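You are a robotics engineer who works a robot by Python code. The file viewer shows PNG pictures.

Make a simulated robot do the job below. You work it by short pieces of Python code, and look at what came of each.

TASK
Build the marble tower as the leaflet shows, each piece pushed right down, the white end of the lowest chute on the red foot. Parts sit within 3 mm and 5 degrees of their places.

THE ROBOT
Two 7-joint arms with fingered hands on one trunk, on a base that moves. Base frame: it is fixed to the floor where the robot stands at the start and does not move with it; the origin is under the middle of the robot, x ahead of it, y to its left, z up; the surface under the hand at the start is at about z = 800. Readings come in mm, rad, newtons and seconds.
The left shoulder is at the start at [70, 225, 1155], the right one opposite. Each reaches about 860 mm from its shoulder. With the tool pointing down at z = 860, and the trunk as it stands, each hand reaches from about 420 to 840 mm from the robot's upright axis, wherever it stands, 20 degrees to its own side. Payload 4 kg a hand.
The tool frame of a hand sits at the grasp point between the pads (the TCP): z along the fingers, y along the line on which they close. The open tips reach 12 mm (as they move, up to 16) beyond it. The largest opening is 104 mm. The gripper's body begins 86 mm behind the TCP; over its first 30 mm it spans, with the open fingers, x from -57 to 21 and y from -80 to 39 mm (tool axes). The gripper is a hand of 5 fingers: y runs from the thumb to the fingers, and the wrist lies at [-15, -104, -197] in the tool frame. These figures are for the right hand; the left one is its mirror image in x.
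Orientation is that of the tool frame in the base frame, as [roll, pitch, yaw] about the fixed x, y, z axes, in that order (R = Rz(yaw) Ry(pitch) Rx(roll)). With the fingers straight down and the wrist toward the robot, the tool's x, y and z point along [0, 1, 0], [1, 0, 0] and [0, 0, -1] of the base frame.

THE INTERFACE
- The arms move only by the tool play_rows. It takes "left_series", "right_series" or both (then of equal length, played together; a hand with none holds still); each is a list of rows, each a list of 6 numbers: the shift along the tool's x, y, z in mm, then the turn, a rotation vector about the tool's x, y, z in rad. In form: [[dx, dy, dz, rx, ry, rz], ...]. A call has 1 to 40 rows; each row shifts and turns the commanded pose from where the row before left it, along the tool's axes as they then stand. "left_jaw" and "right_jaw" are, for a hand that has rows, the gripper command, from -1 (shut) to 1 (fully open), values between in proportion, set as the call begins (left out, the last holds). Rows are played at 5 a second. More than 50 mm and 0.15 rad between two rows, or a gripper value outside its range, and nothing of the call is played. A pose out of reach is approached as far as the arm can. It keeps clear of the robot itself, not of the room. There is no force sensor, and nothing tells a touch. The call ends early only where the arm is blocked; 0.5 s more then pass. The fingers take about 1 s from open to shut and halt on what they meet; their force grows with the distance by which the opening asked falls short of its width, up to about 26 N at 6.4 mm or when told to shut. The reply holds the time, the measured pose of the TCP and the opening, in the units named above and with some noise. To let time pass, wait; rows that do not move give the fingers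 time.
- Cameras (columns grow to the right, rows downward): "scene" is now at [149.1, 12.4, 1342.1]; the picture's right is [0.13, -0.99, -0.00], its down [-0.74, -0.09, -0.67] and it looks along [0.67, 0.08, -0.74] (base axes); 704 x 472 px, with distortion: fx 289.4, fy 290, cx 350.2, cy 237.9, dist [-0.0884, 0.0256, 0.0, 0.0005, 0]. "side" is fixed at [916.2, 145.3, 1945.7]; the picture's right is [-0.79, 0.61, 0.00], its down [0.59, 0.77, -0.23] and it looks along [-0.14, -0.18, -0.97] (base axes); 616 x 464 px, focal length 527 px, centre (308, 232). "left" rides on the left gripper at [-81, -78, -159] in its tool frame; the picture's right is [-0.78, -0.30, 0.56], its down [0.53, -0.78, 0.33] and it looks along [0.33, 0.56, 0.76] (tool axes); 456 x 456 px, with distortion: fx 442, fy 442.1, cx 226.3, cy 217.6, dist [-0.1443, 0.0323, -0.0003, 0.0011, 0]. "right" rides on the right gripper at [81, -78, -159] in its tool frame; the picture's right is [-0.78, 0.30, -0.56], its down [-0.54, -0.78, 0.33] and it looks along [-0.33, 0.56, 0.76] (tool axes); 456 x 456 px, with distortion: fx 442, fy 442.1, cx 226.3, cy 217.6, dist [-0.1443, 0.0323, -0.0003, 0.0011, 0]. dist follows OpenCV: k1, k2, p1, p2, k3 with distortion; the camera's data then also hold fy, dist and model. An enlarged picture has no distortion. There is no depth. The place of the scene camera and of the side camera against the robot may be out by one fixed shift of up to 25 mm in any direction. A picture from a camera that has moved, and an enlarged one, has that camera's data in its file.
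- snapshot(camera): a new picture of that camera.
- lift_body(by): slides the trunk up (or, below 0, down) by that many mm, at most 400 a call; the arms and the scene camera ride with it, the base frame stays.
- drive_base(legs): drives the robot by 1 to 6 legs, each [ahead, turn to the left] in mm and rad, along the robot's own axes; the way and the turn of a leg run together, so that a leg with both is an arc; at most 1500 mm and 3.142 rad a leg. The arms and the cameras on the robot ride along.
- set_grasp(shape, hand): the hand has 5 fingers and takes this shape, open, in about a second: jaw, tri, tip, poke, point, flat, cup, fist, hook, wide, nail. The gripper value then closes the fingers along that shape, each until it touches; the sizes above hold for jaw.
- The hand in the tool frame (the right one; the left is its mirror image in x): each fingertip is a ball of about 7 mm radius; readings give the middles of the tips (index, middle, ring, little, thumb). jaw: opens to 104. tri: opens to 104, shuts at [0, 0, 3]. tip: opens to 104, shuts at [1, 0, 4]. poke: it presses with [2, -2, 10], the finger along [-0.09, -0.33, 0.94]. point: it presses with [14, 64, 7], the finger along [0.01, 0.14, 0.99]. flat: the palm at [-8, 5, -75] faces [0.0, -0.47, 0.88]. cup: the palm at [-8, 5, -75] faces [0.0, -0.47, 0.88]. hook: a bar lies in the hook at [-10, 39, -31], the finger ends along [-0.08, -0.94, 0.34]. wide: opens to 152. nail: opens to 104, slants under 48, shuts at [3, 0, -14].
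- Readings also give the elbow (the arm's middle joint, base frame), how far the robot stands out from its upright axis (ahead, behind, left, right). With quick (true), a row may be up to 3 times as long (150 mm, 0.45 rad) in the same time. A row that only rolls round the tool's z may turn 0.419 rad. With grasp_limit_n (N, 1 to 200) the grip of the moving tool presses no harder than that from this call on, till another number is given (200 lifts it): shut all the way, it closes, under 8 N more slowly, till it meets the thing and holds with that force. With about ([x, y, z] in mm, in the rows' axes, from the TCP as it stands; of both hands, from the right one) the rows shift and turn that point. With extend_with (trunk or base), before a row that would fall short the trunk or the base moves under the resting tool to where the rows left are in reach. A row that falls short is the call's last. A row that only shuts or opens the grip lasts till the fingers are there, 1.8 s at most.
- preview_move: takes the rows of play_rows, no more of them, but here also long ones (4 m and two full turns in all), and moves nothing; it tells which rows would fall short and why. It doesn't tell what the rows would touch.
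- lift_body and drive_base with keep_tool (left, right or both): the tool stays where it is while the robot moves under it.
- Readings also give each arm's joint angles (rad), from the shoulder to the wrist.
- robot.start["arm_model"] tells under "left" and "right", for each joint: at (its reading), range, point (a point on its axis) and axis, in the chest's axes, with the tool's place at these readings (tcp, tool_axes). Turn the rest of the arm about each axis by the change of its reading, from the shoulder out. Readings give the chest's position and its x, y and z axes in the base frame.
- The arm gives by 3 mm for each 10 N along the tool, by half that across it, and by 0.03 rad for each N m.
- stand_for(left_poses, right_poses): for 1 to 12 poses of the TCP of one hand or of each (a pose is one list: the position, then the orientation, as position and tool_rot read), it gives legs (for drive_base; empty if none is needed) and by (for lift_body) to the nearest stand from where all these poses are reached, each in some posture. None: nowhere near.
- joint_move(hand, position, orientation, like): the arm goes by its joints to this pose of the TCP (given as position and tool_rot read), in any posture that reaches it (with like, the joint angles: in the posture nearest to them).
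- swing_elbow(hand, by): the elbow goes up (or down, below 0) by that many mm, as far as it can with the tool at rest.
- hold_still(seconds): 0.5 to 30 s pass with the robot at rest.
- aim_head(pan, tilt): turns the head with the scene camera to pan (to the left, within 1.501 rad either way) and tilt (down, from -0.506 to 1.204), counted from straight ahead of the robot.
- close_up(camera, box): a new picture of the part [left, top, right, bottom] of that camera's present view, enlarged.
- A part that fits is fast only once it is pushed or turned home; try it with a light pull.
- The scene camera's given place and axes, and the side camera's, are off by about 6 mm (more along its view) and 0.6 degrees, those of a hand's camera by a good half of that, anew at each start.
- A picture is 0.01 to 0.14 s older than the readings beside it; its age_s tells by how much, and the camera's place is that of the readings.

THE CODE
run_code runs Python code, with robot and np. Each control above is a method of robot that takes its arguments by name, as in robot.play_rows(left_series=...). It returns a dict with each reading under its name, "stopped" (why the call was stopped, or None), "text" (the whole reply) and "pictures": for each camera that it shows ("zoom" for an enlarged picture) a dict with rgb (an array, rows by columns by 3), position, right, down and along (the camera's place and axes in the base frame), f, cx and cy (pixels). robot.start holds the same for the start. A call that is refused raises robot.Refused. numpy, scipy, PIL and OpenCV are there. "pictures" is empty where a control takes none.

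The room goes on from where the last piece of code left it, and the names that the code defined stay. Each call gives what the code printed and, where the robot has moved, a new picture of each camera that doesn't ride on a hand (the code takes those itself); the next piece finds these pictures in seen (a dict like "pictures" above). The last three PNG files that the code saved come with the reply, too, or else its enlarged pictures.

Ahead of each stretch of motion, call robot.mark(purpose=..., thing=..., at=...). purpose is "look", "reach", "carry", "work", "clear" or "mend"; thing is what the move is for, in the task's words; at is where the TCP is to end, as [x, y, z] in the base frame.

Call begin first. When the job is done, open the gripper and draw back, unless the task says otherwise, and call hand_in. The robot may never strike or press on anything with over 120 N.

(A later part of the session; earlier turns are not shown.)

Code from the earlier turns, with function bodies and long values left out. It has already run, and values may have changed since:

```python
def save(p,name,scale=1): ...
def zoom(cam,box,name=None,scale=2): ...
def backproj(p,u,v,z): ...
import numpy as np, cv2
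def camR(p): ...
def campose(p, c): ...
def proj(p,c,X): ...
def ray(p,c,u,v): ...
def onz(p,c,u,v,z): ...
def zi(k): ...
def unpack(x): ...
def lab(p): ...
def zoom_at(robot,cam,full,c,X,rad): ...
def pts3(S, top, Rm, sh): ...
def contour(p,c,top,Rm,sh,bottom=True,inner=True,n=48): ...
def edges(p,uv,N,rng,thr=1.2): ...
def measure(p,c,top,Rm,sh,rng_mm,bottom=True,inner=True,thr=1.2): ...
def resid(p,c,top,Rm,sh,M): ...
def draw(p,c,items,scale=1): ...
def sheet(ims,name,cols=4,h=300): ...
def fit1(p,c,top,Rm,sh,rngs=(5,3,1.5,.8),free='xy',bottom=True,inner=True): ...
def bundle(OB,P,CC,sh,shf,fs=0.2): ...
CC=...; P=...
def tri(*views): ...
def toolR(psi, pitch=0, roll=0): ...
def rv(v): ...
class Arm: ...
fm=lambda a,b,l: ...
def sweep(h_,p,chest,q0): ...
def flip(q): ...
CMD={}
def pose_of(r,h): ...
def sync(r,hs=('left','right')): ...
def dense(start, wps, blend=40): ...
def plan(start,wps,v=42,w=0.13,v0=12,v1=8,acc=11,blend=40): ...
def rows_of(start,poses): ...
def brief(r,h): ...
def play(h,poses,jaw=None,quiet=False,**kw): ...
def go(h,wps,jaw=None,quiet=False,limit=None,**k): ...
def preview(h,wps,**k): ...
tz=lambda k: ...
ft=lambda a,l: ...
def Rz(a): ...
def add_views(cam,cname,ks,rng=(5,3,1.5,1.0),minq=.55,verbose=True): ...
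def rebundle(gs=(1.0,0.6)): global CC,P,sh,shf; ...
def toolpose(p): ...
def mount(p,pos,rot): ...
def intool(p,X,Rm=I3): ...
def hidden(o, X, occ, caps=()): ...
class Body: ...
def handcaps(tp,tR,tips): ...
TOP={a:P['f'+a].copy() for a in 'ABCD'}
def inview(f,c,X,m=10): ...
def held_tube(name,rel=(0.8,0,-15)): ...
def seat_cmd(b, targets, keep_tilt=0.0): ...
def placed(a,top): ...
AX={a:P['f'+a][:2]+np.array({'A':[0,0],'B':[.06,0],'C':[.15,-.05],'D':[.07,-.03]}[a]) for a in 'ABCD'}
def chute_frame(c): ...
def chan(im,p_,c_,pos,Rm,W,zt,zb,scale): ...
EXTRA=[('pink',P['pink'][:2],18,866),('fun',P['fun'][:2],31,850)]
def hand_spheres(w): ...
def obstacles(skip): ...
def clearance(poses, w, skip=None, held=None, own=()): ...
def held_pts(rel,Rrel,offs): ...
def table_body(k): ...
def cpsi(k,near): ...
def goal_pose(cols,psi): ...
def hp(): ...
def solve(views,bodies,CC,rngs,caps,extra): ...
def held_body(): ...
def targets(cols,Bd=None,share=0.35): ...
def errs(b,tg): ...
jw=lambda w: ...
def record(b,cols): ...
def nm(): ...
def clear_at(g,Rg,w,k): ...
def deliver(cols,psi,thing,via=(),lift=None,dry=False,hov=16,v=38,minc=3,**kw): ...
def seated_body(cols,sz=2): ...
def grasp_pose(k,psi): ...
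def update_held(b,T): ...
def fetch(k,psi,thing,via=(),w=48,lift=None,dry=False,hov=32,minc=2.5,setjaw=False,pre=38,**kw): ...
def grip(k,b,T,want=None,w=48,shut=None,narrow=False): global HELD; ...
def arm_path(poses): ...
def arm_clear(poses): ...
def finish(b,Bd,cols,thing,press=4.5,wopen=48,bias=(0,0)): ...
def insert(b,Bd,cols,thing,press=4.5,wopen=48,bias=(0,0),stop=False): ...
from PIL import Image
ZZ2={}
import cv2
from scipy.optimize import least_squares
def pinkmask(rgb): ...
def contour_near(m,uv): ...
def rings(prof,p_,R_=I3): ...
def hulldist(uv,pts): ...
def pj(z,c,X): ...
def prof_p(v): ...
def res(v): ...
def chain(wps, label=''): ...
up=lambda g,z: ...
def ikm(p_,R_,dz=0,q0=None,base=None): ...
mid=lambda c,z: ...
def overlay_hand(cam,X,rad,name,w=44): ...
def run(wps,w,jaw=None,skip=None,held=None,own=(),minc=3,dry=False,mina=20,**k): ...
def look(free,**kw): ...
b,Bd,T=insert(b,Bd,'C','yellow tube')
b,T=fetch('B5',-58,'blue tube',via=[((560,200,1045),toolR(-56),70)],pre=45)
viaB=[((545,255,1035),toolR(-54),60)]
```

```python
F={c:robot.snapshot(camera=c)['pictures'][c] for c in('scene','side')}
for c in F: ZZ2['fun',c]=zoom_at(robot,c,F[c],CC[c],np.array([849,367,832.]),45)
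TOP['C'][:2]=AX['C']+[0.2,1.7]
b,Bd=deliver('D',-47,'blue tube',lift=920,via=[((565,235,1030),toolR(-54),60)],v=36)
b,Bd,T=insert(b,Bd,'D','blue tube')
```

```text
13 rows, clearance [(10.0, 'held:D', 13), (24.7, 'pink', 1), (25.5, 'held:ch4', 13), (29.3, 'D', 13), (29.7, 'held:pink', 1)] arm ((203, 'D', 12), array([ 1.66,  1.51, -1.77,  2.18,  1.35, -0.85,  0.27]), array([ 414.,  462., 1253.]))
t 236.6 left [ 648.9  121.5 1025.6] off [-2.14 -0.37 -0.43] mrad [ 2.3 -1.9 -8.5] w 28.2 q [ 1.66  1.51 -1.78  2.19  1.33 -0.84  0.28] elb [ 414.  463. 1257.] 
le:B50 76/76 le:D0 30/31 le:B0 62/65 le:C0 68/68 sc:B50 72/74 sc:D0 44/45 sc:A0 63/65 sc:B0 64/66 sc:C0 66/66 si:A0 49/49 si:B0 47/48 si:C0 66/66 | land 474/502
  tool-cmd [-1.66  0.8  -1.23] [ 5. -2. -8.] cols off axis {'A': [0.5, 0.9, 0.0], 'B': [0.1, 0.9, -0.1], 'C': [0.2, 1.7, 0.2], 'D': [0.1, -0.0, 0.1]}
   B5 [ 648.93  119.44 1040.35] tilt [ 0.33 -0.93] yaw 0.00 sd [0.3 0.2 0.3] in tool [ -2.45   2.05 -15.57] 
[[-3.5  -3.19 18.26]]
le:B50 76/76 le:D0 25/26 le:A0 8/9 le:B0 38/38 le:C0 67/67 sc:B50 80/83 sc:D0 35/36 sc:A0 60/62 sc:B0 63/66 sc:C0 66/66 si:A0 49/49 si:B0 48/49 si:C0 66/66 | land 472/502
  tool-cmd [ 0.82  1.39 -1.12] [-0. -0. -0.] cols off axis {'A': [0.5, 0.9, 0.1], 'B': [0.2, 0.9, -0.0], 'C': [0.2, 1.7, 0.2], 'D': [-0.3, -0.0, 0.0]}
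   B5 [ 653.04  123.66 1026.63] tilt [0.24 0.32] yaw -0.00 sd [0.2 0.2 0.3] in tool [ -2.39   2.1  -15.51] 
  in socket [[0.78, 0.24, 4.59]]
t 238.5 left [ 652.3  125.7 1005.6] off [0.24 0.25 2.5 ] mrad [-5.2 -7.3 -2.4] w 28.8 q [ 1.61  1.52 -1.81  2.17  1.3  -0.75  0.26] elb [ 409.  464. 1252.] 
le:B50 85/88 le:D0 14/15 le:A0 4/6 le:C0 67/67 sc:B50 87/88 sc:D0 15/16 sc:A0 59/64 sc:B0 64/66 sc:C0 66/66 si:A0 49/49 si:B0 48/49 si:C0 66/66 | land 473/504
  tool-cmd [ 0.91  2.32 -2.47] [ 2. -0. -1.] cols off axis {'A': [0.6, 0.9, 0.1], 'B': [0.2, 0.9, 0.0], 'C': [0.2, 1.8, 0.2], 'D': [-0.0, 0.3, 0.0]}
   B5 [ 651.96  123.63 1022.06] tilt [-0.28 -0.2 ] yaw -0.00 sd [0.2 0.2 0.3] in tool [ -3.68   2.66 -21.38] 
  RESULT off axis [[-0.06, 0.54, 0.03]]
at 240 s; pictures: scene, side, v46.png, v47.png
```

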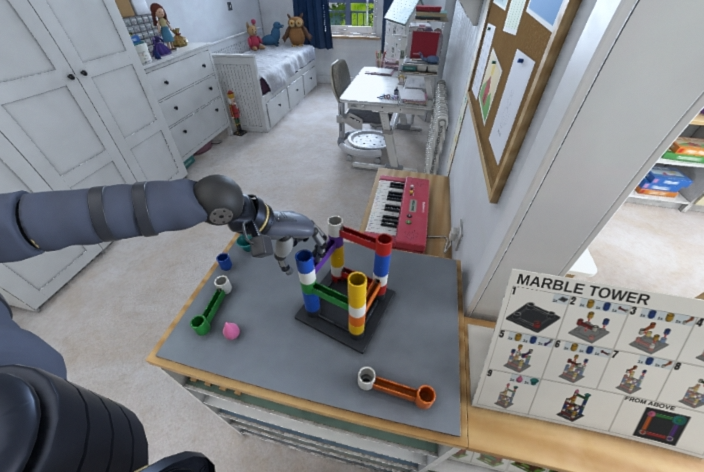

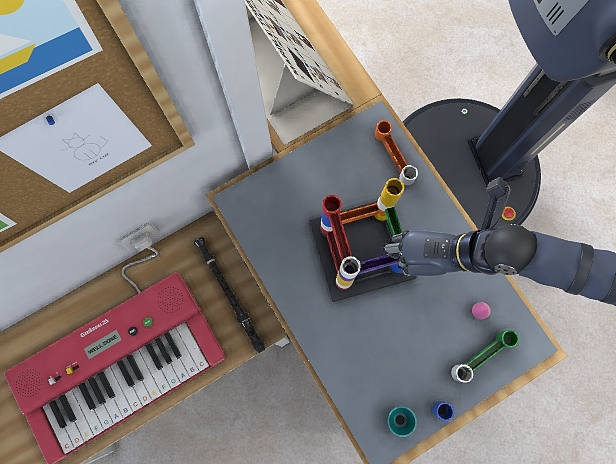

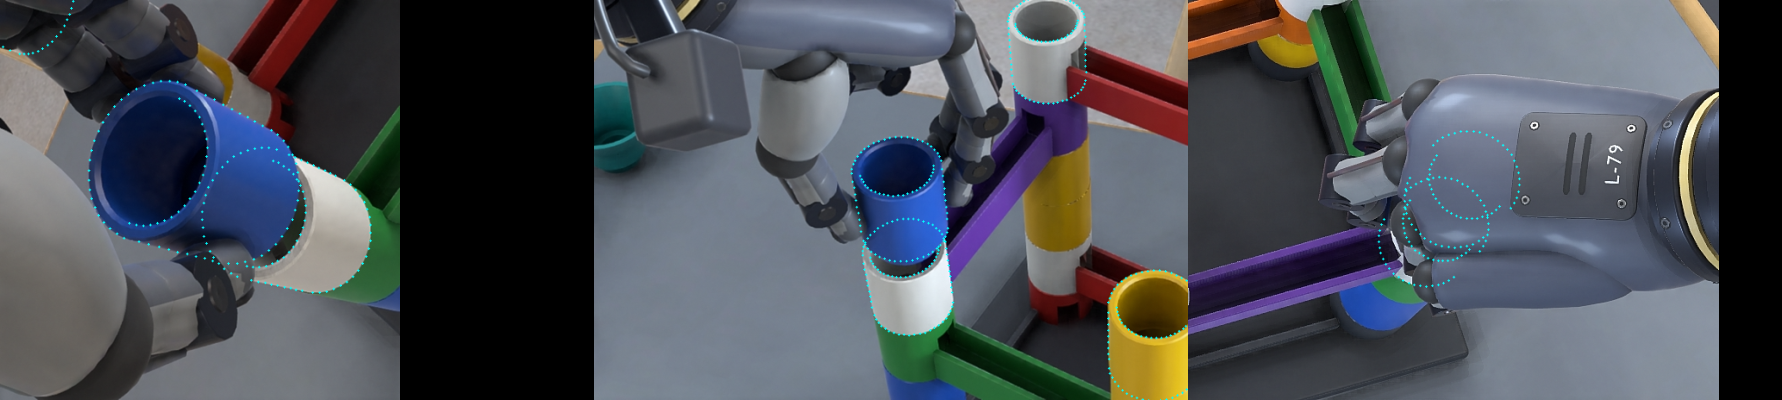

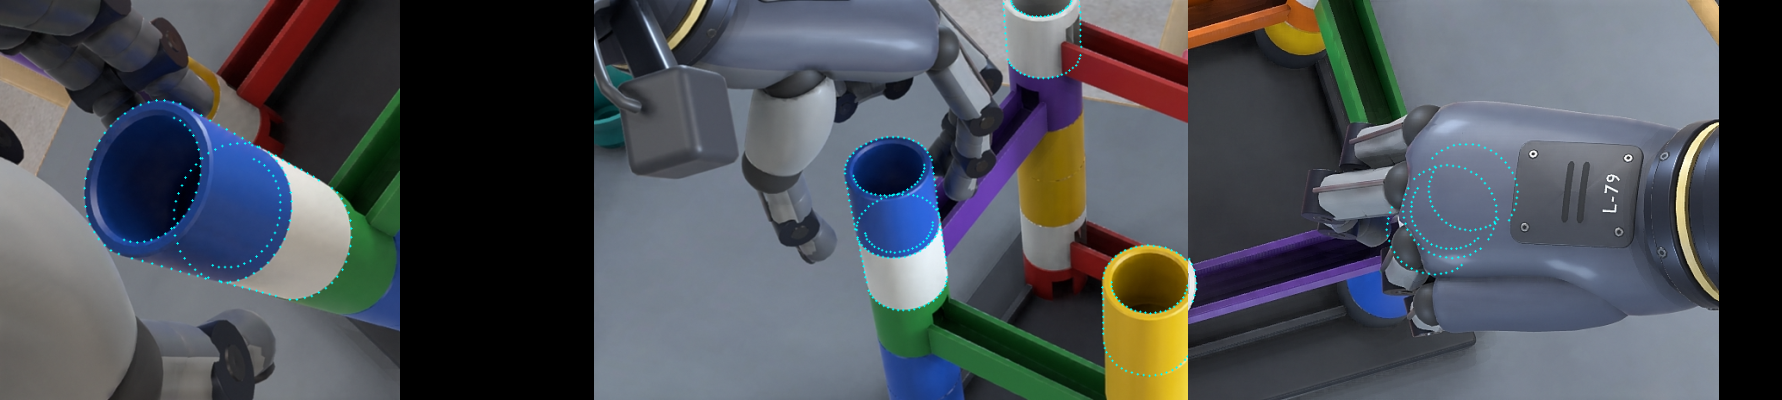

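```python
psiO=cpsi('O2',-11.6); gO=grasp_pose('O2',psiO); print(psiO,gO[0])
for X,a in(((560,-20,1060),-60),((530,-60,1000),-55),((505,-75,950),-40),((492,-80,900),-20),((490,-80,900),psiO),((490,-80,862),psiO)):
    print(X,a,ikm(np.array(X,float),toolR(a),q0=[.5,.6,-1.1,2.1,0.2,-1.2,.8]))
viaO=[((555,0,1060),toolR(-62),50),((505,-72,960),toolR(-45),40)]
fetch('O2',-11.6,'orange chute',via=viaO,pre=25,dry=True)
```

```text
-11.50669289488171 [488.19 -81.61 830.03]
(560, -20, 1060) -60 (array([ 1.32,  1.12, -1.29,  2.39,  1.18, -1.14,  0.61]), np.float64(0.12), 4, np.float64(0.0))
(530, -60, 1000) -55 (array([ 1.21,  0.94, -1.43,  2.43,  0.81, -1.21,  0.93]), np.float64(0.09), 4, np.float64(0.0))
(505, -75, 950) -40 (array([ 1.19,  0.76, -1.67,  2.43,  0.49, -1.41,  1.39]), np.float64(0.08), 4, np.float64(0.0))
(492, -80, 900) -20 (array([-0.16, -0.01, -0.57,  2.34, -0.4 , -1.62,  0.39]), np.float64(0.17), 4, np.float64(0.0))
(490, -80, 900) -11.50669289488171 (array([-0.17, -0.06, -0.61,  2.32, -0.54, -1.65,  0.5 ]), np.float64(0.2), 4, np.float64(0.0))
(490, -80, 862) -11.50669289488171 (array([-0.19,  0.02, -0.62,  2.24, -0.51, -1.54,  0.61]), np.float64(0.28), 4, np.float64(0.0))
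at grasp [(74.7, 'C', 2), (82.4, 'ch3', 2), (87.1, 'ch2', 2)]
16 rows, clearance [(6.2, 'D', 1), (24.1, 'C', 6), (27.9, 'ch4', 1), (55.0, 'A', 1), (65.2, 'ch5', 1)] arm ((88, 'D', 15), array([ 1.07,  0.49, -1.88,  2.24,  0.3 , -1.73,  1.99]), array([ 556.,  211., 1108.]))
at 240 s; pictures: scene, side
```

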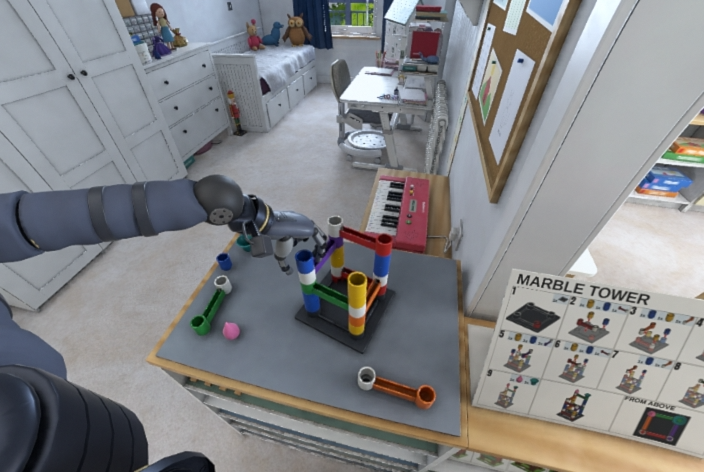

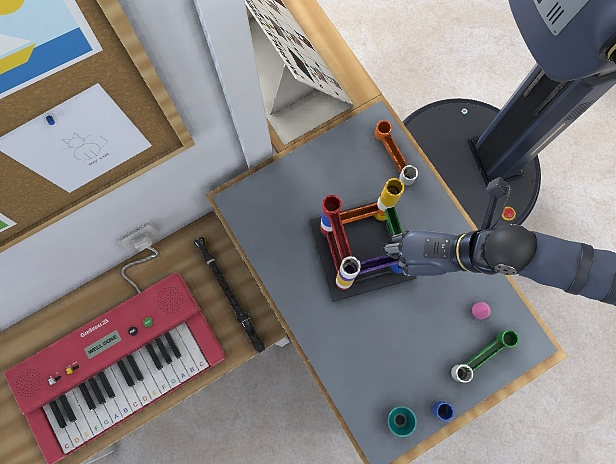

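```python
viaO=[((565,-25,1075),toolR(-64),45),((512,-80,965),toolR(-48),40)]
b,T=fetch('O2',-11.6,'orange chute',lift=1075,via=viaO,pre=25)
```

```text
at grasp [(74.7, 'C', 2), (82.4, 'ch3', 2), (87.1, 'ch2', 2)]
17 rows, clearance [(6.2, 'D', 1), (27.9, 'ch4', 1), (41.6, 'C', 6), (55.0, 'A', 1), (65.2, 'ch5', 1)] arm ((88, 'D', 16), array([ 1.07,  0.49, -1.88,  2.24,  0.3 , -1.72,  1.99]), array([ 557.,  211., 1109.]))
t 243.9 left [487.9 -80.8 859.9] off [-0.29  0.81 -2.13] mrad [ 4.2  0.8 -1. ] w 47.5 q [ 1.06  0.5  -1.86  2.24  0.29 -1.73  1.97] elb [ 554.  212. 1101.] 
le:O21 86/88 sc:O21 63/71 sc:A0 66/66 sc:B0 63/66 sc:C0 66/66 sc:D0 65/66 si:O20 83/86 si:C0 65/65 si:O21 43/47 si:A0 49/49 si:B0 48/49 si:D0 48/48 | land 1/17
  tool-cmd [-0.42  1.17 -3.86] [ 4.  2. -2.] cols off axis {'A': [0.5, 0.8, 0.0], 'B': [0.1, 0.9, -0.1], 'C': [0.1, 1.8, 0.1], 'D': [-0.3, 0.5, 0.0]}
   O2 [489.14 -79.37 849.02] tilt [0. 0.] yaw -101.51 sd [0.2 0.2 0.1] in tool [1.3  1.15 9.15] yaw in tool 179.9
at 244 s; pictures: scene, side, v48.png
```

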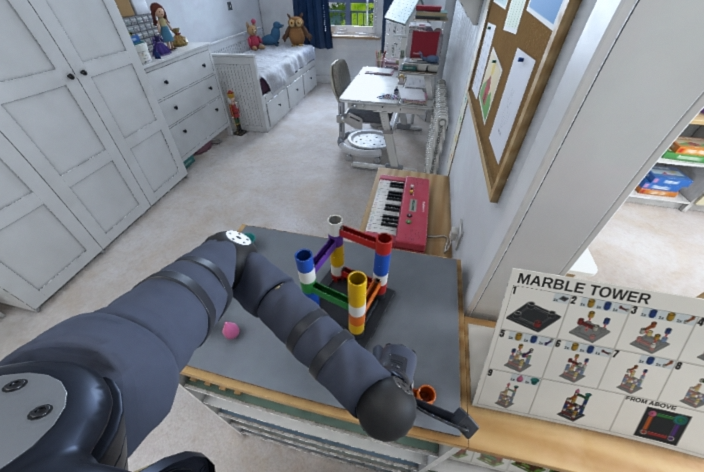

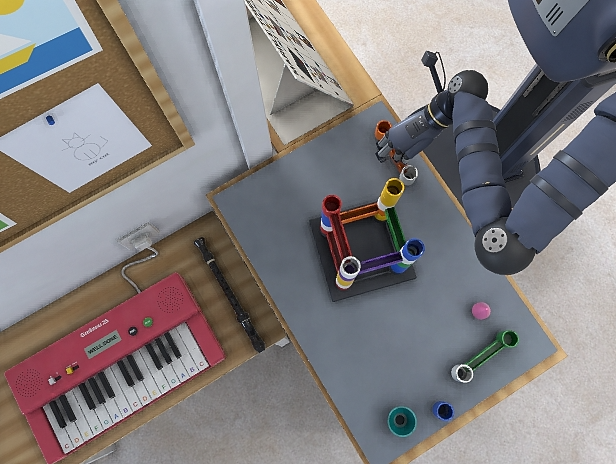

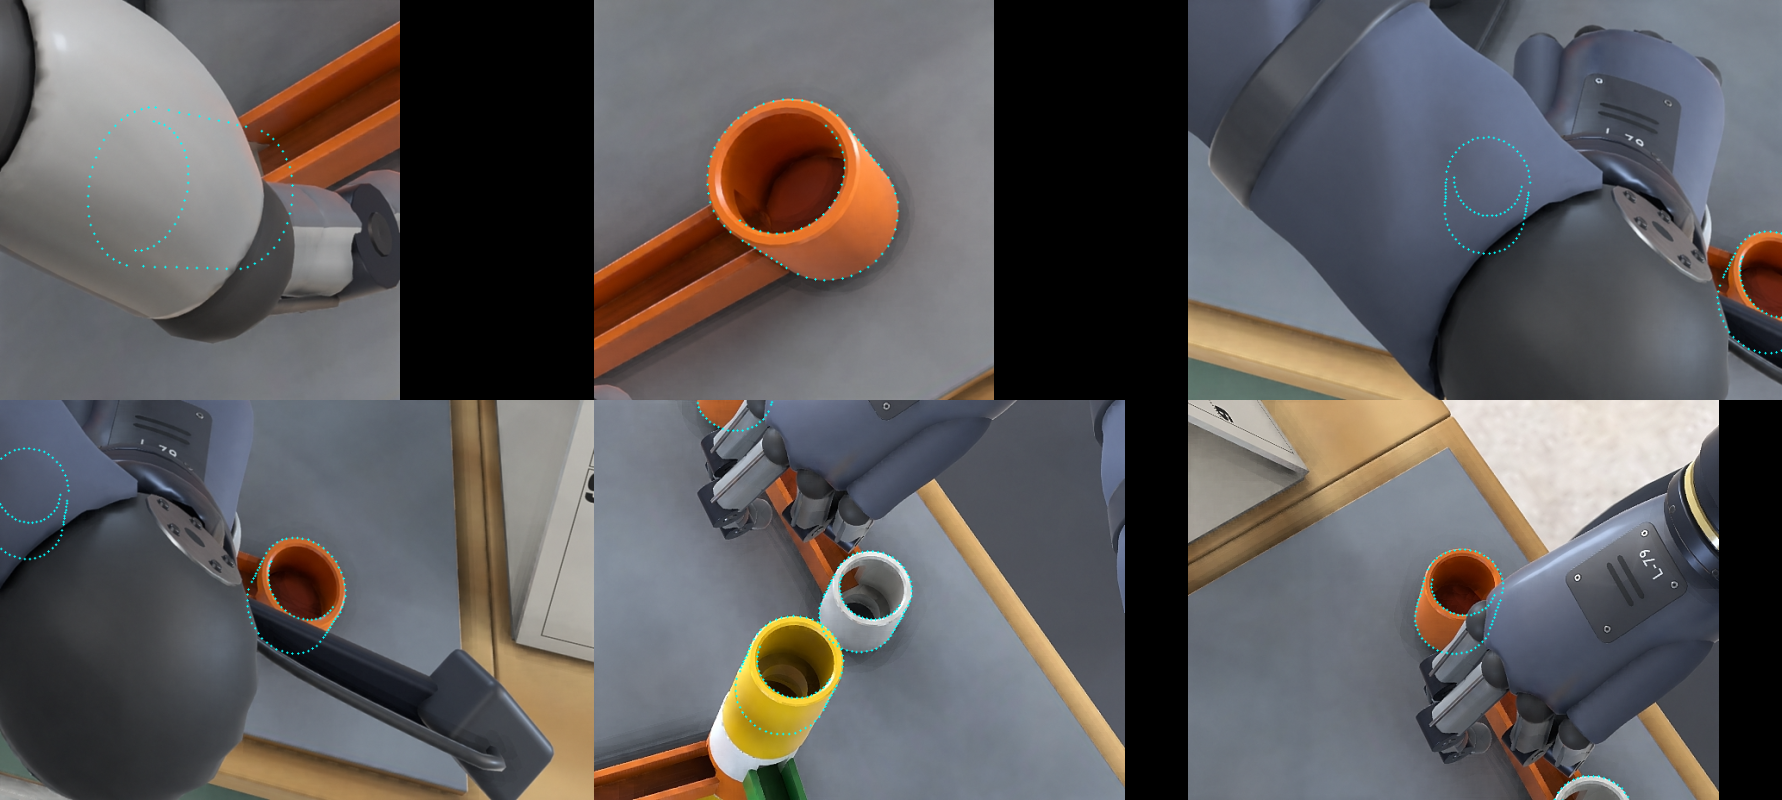

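```python
TOP['C'][:2]=AX['C']+[0.15,1.75]; TOP['D'][:2]=AX['D']+[-0.3,0.5]; TOP['A'][:2]=AX['A']+[0.5,0.8]; TOP['B'][:2]=AX['B']+[0.1,0.9]
r=grip('O2',b,T,w=36,narrow=True,want=(0,0,-22))
viaO2=[((505,-88,975),toolR(-52),40),((560,-75,1090),toolR(-92),45)]
deliver('BC',None,'orange chute',lift=880,via=viaO2,v=34,dry=True)
```

```text
grip clearance [(73.7, 'C', 3), (81.4, 'ch3', 3), (86.4, 'ch2', 3)]
t 246.3 left [488.8 -79.9 830.4] off [ 0.1   0.65 -0.48] mrad [ 2.3  1.2 -3.2] w 14.5 q [ 1.02  0.49 -1.91  2.17  0.23 -1.67  1.99] elb [ 546.  213. 1092.] 
  tips [[-9.3, 13.8, 3.0], [7.6, 13.9, 2.3], [-0.1, -14.0, 2.0]]
19 rows, clearance [(10.0, 'held:B', 19), (10.0, 'held:C', 19), (25.5, 'held:ch5', 19), (39.7, 'C', 19), (40.0, 'B', 19)] arm ((86, 'D', 0), array([ 1.64,  0.95, -1.68,  1.67,  2.15, -1.14, -1.03]), array([ 546.,  339., 1268.]))
at 246 s; pictures: scene, side
```

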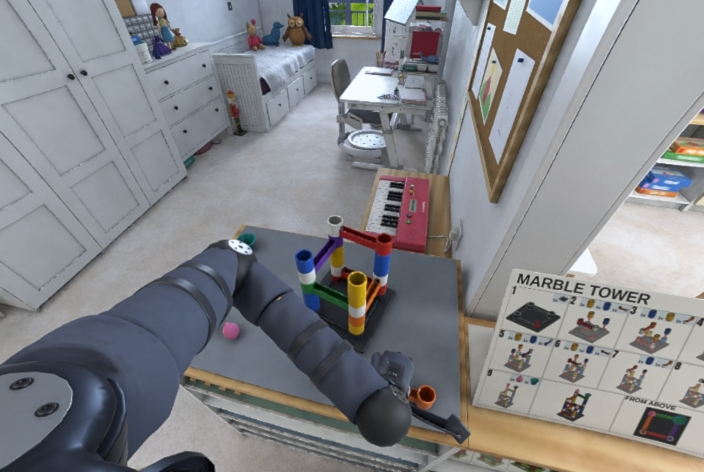

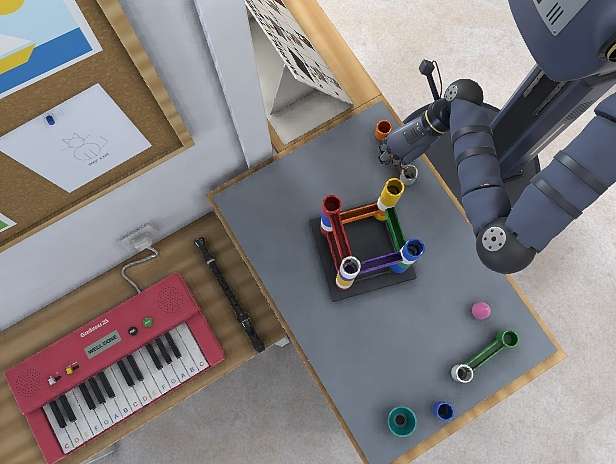

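```python
def run(wps,w,jaw=None,skip=None,held=None,own=(),minc=3,dry=False,mina=20,**k):
    poses=plan(CMD['left'],wps,**k); cl=clearance(poses,w,skip,held,own); ac=arm_clear(poses); print(len(poses),'rows, clearance',cl[:4],'arm',ac)
    if held is not None:
        e=poses[-1][0]; far=[p for p in poses if np.linalg.norm((p[0]-e)[:2])>12]; mc=clearance(far,w,skip,held,own); mt=[m for m in mc if m[1][-1] in 'ABCD' or 'ch' in m[1]]; print('   on the way',mc[:4])
        assert dry or not mt or mt[0][0]>minc+8
    rows=rows_of(CMD['left'],poses); t=robot.preview_move(left_series=rows[:40])['text'].split('\n')[0]
    if 'every row' not in t: print(t)
    if dry: return
    assert cl[0][0]>=minc and 'every row' in t and ac[0][0]>mina
    return play('left',poses,jaw)
b,Bd=deliver('BC',None,'orange chute',lift=880,via=viaO2,v=34,minc=9)
```

```text
19 rows, clearance [(10.0, 'held:B', 19), (10.0, 'held:C', 19), (25.5, 'held:ch5', 19), (39.7, 'C', 19)] arm ((86, 'D', 0), array([ 1.64,  0.95, -1.68,  1.67,  2.15, -1.14, -1.03]), array([ 546.,  339., 1268.]))
   on the way [(38.5, 'held:B', 16), (39.8, 'held:C', 16), (54.8, 'held:ch5', 16), (56.3, 'C', 16)]
t 250.6 left [ 662.   -12.3 1053.9] off [ 0.1   0.1  -1.13] mrad [ 2.7 -3.1 -6.5] w 15.7 q [ 1.64  0.95 -1.67  1.67  2.14 -1.14 -1.02] elb [ 547.  337. 1263.] 
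le:O21 88/88 le:C0 40/41 sc:O20 5/8 sc:B0 2/7 sc:O21 77/85 sc:C0 44/45 sc:A0 56/61 sc:D0 66/66 si:O20 86/89 si:B0 16/18 si:O21 21/33 si:C0 13/16 si:A0 48/49 si:D0 9/10 | land 231/252
  tool-cmd [ 1.28  1.12 -3.49] [ 5. -1. -4.] cols off axis {'A': [0.5, 0.9, 0.1], 'B': [0.2, 0.9, 0.0], 'C': [0.5, 1.9, -0.1], 'D': [-0.2, 0.5, 0.1]}
   O2 [ 663.81  -12.53 1073.22] tilt [-0.81 -0.89] yaw 157.91 sd [0.2 0.2 0.3] in tool [  1.03   0.81 -21.69] yaw in tool -179.9
[[ 0.82 -1.23 15.62]
 [ 1.08 -1.6  14.82]]
at 251 s; pictures: scene, side, v49.png
```

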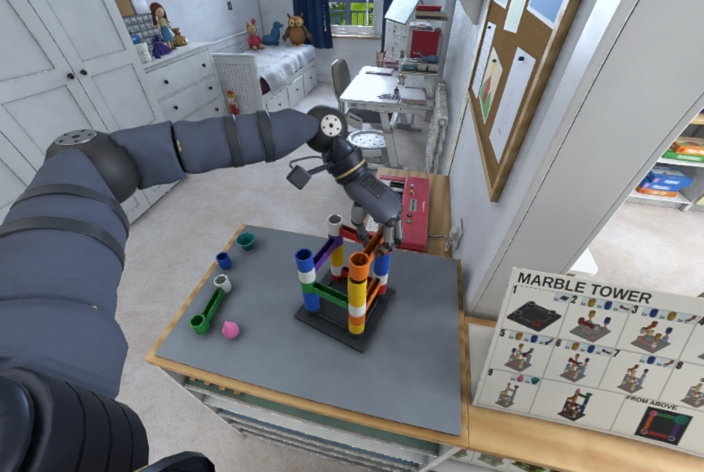

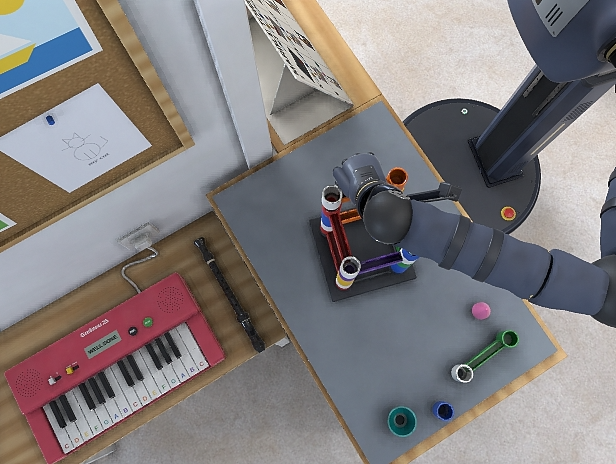

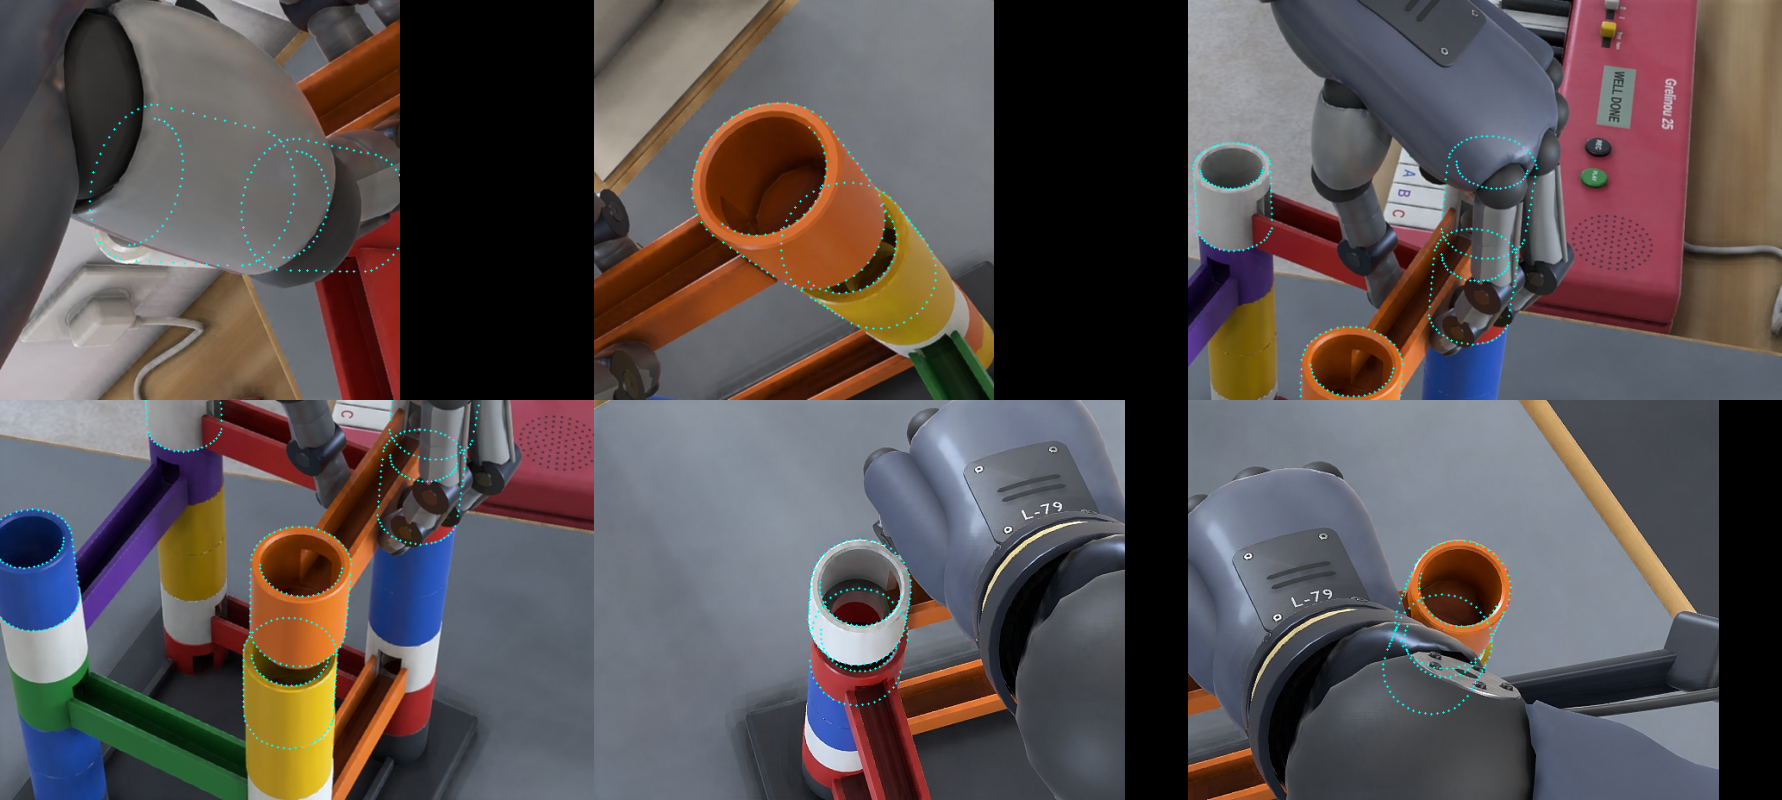

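```python
b,Bd,T=insert(b,Bd,'BC','orange chute')
print([(psi,clear_at(*grasp_pose('B6',psi),48,'B6')[0][:2],ikm(*grasp_pose('B6',psi))[1:3]) for psi in(-80,-70,-60,-50,10,20,30)])
```

```text
le:O21 87/89 le:C0 17/17 sc:O20 5/6 sc:O21 84/86 sc:C0 30/33 sc:A0 54/60 sc:D0 66/66 si:O20 63/66 si:O21 36/38 si:C0 9/9 si:A0 48/49 | land 232/252
  tool-cmd [ 1.98  1.35 -1.66] [ 1.  1. -2.] cols off axis {'A': [0.5, 0.9, 0.1], 'B': [0.1, 0.9, 0.0], 'C': [0.9, 1.4, -0.1], 'D': [-0.1, 0.5, 0.0]}
   O2 [ 664.15  -10.08 1063.08] tilt [0.01 0.28] yaw 158.00 sd [0.2 0.2 0.4] in tool [  0.98   0.68 -21.8 ] yaw in tool -180.0
  in socket [[0.73, 0.55, 5.15], [0.72, 0.37, 5.0]]
t 252.2 left [ 662.3  -11.  1035.7] off [1.5  0.13 2.35] mrad [-6.3 -5.3 -1.9] w 15.8 q [ 1.59  0.96 -1.66  1.66  2.15 -1.12 -1.06] elb [ 547.  341. 1255.] 
le:O21 88/89 le:C0 14/14 sc:O20 4/14 sc:O21 82/84 sc:C0 15/15 sc:A0 55/64 sc:D0 65/66 si:O20 62/63 si:O21 32/38 si:C0 6/6 si:A0 49/49 | land 232/252
  tool-cmd [ 1.96  2.35 -1.8 ] [ 3. -1. -0.] cols off axis {'A': [0.5, 1.0, 0.1], 'B': [0.1, 0.9, 0.0], 'C': [0.6, 1.1, 0.0], 'D': [-0.2, 0.6, 0.0]}
   O2 [ 663.37  -10.38 1057.83] tilt [ 0.07 -0.09] yaw 158.14 sd [0.2 0.2 0.4] in tool [  0.98   1.68 -26.26] yaw in tool 179.9
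  RESULT off axis [[0.01, 0.94, -0.29], [0.26, 0.82, -0.1]]
[(-80, (24.4, 'fun'), (np.float64(0.1), 4)), (-70, (18.3, 'fun'), (np.float64(0.48), 4)), (-60, (13.4, 'fun'), (np.float64(0.69), 4)), (-50, (10.2, 'fun'), (np.float64(0.84), 4)), (10, (14.8, 'fun'), (np.float64(1.09), 4)), (20, (16.0, 'G2w'), (np.float64(1.06), 4)), (30, (16.9, 'G2w'), (np.float64(1.04), 4))]
at 254 s; pictures: scene, side, v50.png
```

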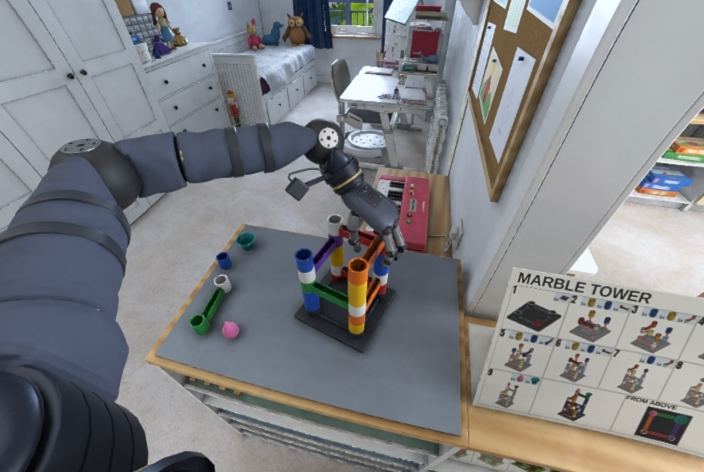

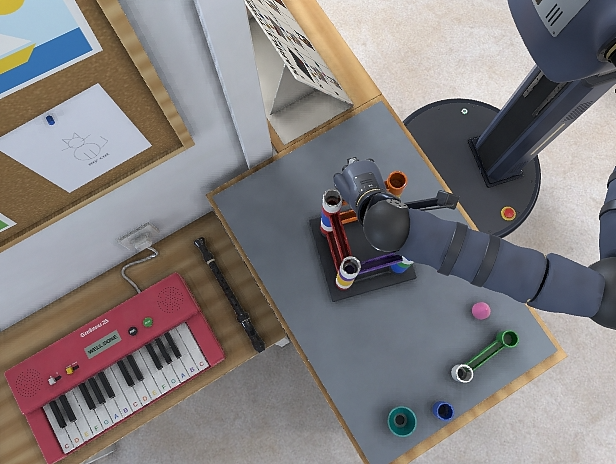

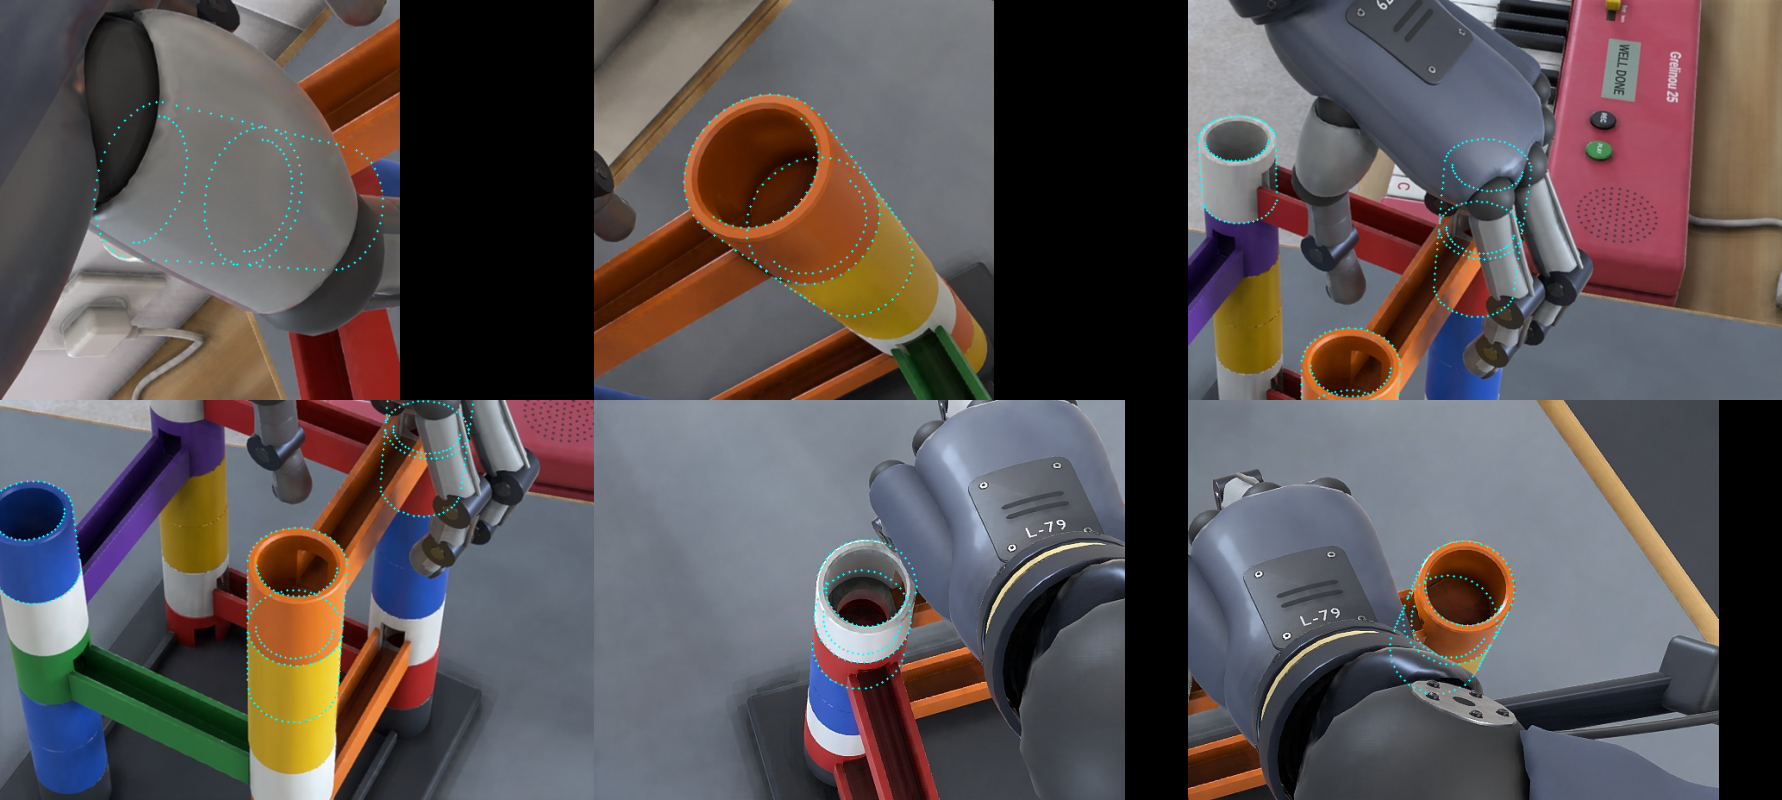

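```python
Bd,T,cc=look([table_body('B6')],name=None)
F={c:robot.snapshot(camera=c)['pictures'][c] for c in('scene','side')}
for c in F: ZZ2['fun',c]=zoom_at(robot,c,F[c],CC[c],np.array([849,367,832.]),45)
ims=[]
for c in('scene','side'):
    z=ZZ2['fun',c]; im=cv2.resize(z['rgb'],None,fx=4,fy=4,interpolation=cv2.INTER_CUBIC); m=(pj(z,cc[c],[849,367,832.])[0]*4).astype(int)
    ims.append(im[m[1]-440:m[1]+440,m[0]-440:m[0]+440]); print(c,m,z['f'])
Image.fromarray(np.hstack(ims)).save('fn2.png')
```

```text
le:C0 68/68 sc:B60 78/87 sc:A0 56/63 sc:C0 62/64 sc:D0 65/66 si:B60 70/70 si:A0 49/49 si:B0 41/42 si:C0 35/35 | land 155/164
  tool-cmd [ 1.75  2.37 -1.47] [ 3. -4. -1.] cols off axis {'A': [0.5, 1.0, 0.0], 'B': [0.2, 0.9, -0.0], 'C': [0.0, 0.7, 0.0], 'D': [-0.2, 0.5, -0.0]}
   B6 [769.74 407.26 849.02] tilt [-0.  0.] yaw -0.00 sd [0.1 0.1 0.1] in tool [ -55.48 -428.66  176.58] 
scene [1443  953] 1631.5
side [1251  945] 3093.9
at 254 s; pictures: fn2.png
```

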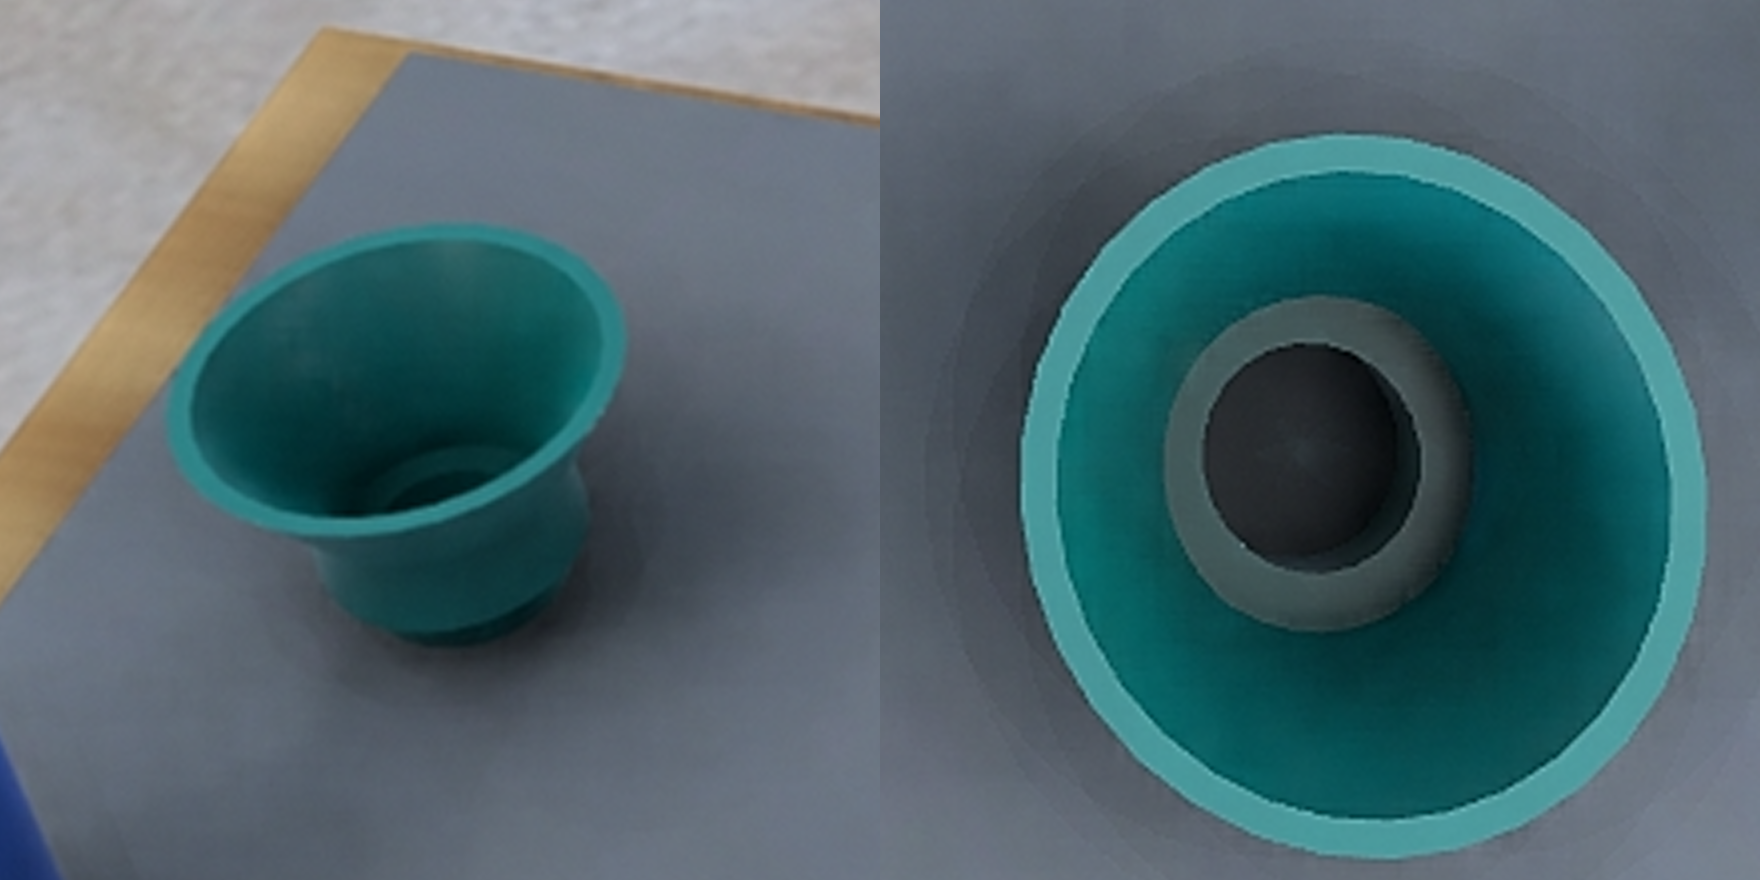

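```python
def tealness(rgb):
    a=cv2.GaussianBlur(rgb.astype(np.float32),(0,0),0.8); R_,G_,B_=a[...,0],a[...,1],a[...,2]
    return ((G_-R_)/(G_+R_+10)>0.16)&(B_>G_*0.78)&(B_<G_*1.22)
def fill(m):
    return cv2.morphologyEx(m.astype(np.uint8),cv2.MORPH_CLOSE,np.ones((3,3),np.uint8))
CT={}
for c in('scene','side'):
    z=ZZ2['fun',c]; m=fill(tealness(z['rgb'])); n,lab,st,cen=cv2.connectedComponentsWithStats(m); uv=pj(z,cc[c],[849,367,840.])[0]
    l=1+np.argmin(np.linalg.norm(cen[1:]-uv,axis=1)+1e3*(st[1:,4]<2000)); cs,_=cv2.findContours((lab==l).astype(np.uint8),cv2.RETR_EXTERNAL,cv2.CHAIN_APPROX_NONE); CT[c]=max(cs,key=len)[:,0].astype(float)[::2]
def parts_f(v): return [[(17.5,v[2]),(17.5,v[3])],[(17.5,v[3]),(v[5],v[4])],[(v[6],804),(13,v[2])]]
def res(v):
    o=[]
    for c in CT:
        z=ZZ2['fun',c]; o.append(np.min([hulldist(pj(z,cc[c],rings(p,np.array([v[0],v[1],0]))),CT[c]) for p in parts_f(v)],0)+0.5)
    return np.concatenate(o)
s=least_squares(res,[849,367,813,827,851,30,12],loss='soft_l1'); print(s.x,np.std(s.fun))
ims=[]
for c in CT:
    z=ZZ2['fun',c]; im=cv2.resize(z['rgb'],None,fx=4,fy=4,interpolation=cv2.INTER_CUBIC); uv=pj(z,cc[c],rings(sum(parts_f(s.x),[]),np.array([s.x[0],s.x[1],0])))
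    for u in uv: cv2.circle(im,(int(u[0]*4+1.5),int(u[1]*4+1.5)),2,(255,255,0),-1)
    m=uv.mean(0).astype(int)*4; ims.append(im[m[1]-440:m[1]+440,m[0]-440:m[0]+440])
Image.fromarray(np.hstack(ims)).save('fn3.png'); SF=s.x.copy()
```

```text
[849.65 370.16 812.29 824.86 843.46  29.33  12.21] 0.40414481936126584
at 254 s; pictures: fn3.png
```

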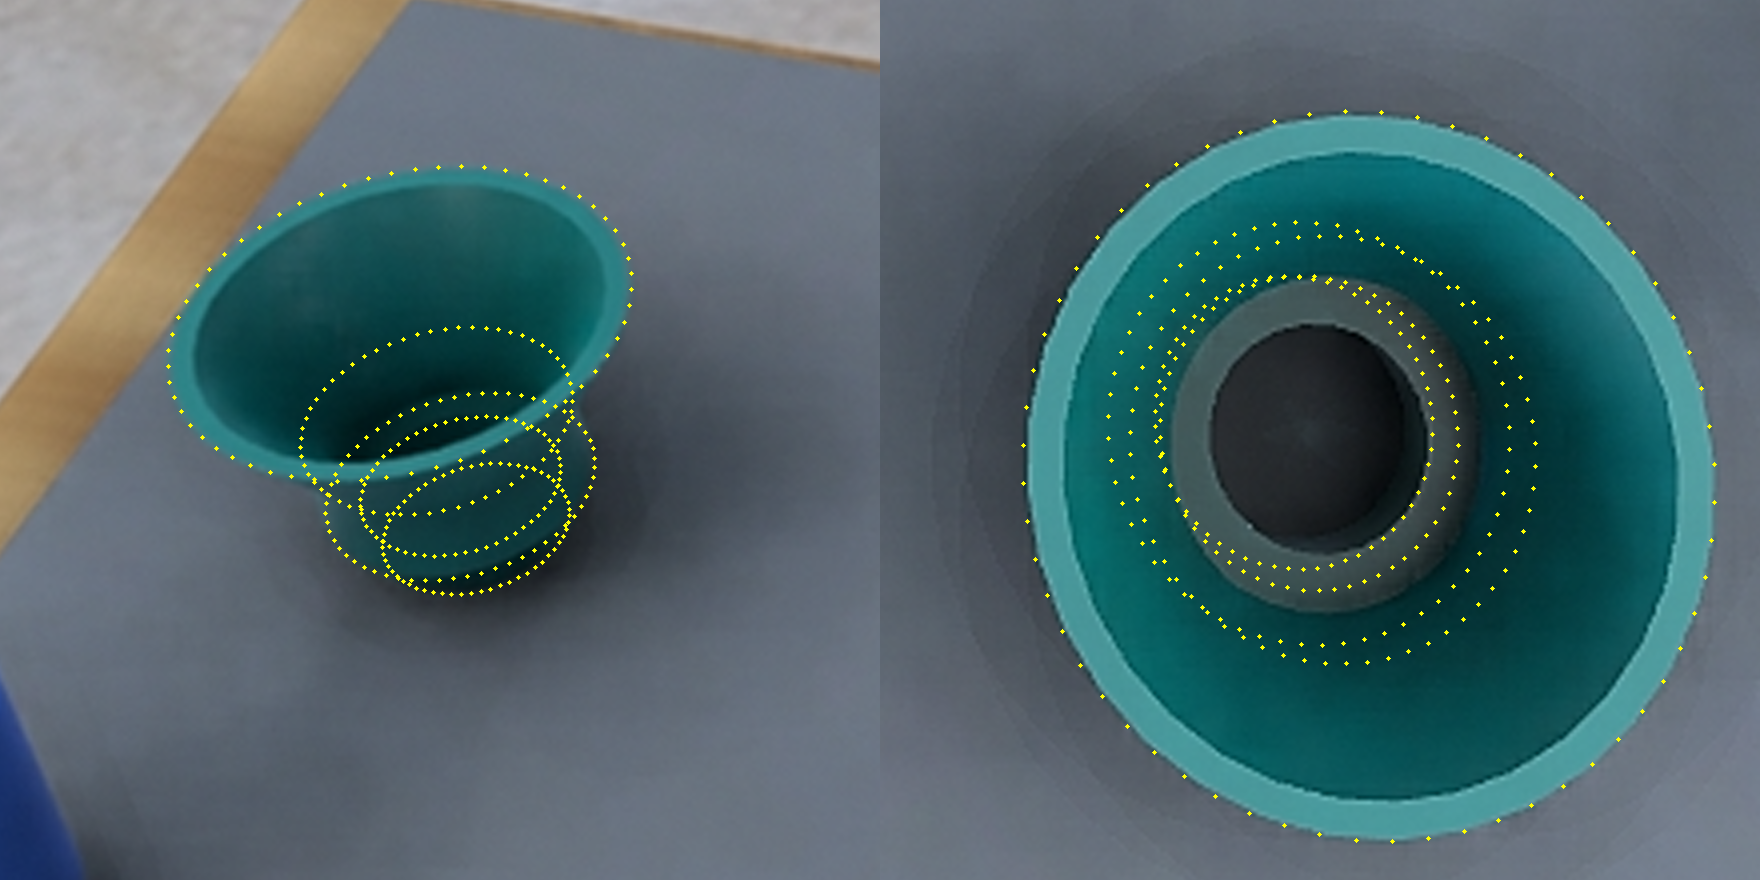

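```python
P['fun']=np.array([849.65,370.16,843.6]); EXTRA[:]=[e for e in EXTRA if e[0]!='fun']+[('fun',P['fun'][:2],29.5,844)]
print([(psi,clear_at(*grasp_pose('B6',psi),48,'B6')[0][:2]) for psi in(-70,-60,-50,-40,-30,-20,-10,0,10)])
fetch('B6',-50,'blue tube',via=[((745,310,1085),toolR(-60),80)],dry=True,pre=45)
```

```text
[(-70, (21.0, 'fun')), (-60, (15.9, 'fun')), (-50, (12.3, 'fun')), (-40, (10.7, 'fun')), (-30, (11.2, 'fun')), (-20, (11.7, 'fun')), (-10, (10.6, 'fun')), (0, (11.7, 'fun')), (10, (14.9, 'fun'))]
at grasp [(12.3, 'fun', 2), (52.4, 'G2w', 2), (61.3, 'G2', 2)]
18 rows, clearance [(11.6, 'ch6', 1), (21.7, 'B', 1), (27.6, 'fun', 18), (34.4, 'C', 1)] arm ((162, 'B', 0), array([ 1.29,  1.36, -1.92,  0.97,  2.69, -0.81, -1.5 ]), array([ 449.,  440., 1221.]))
at 254 s; pictures: scene, side
```

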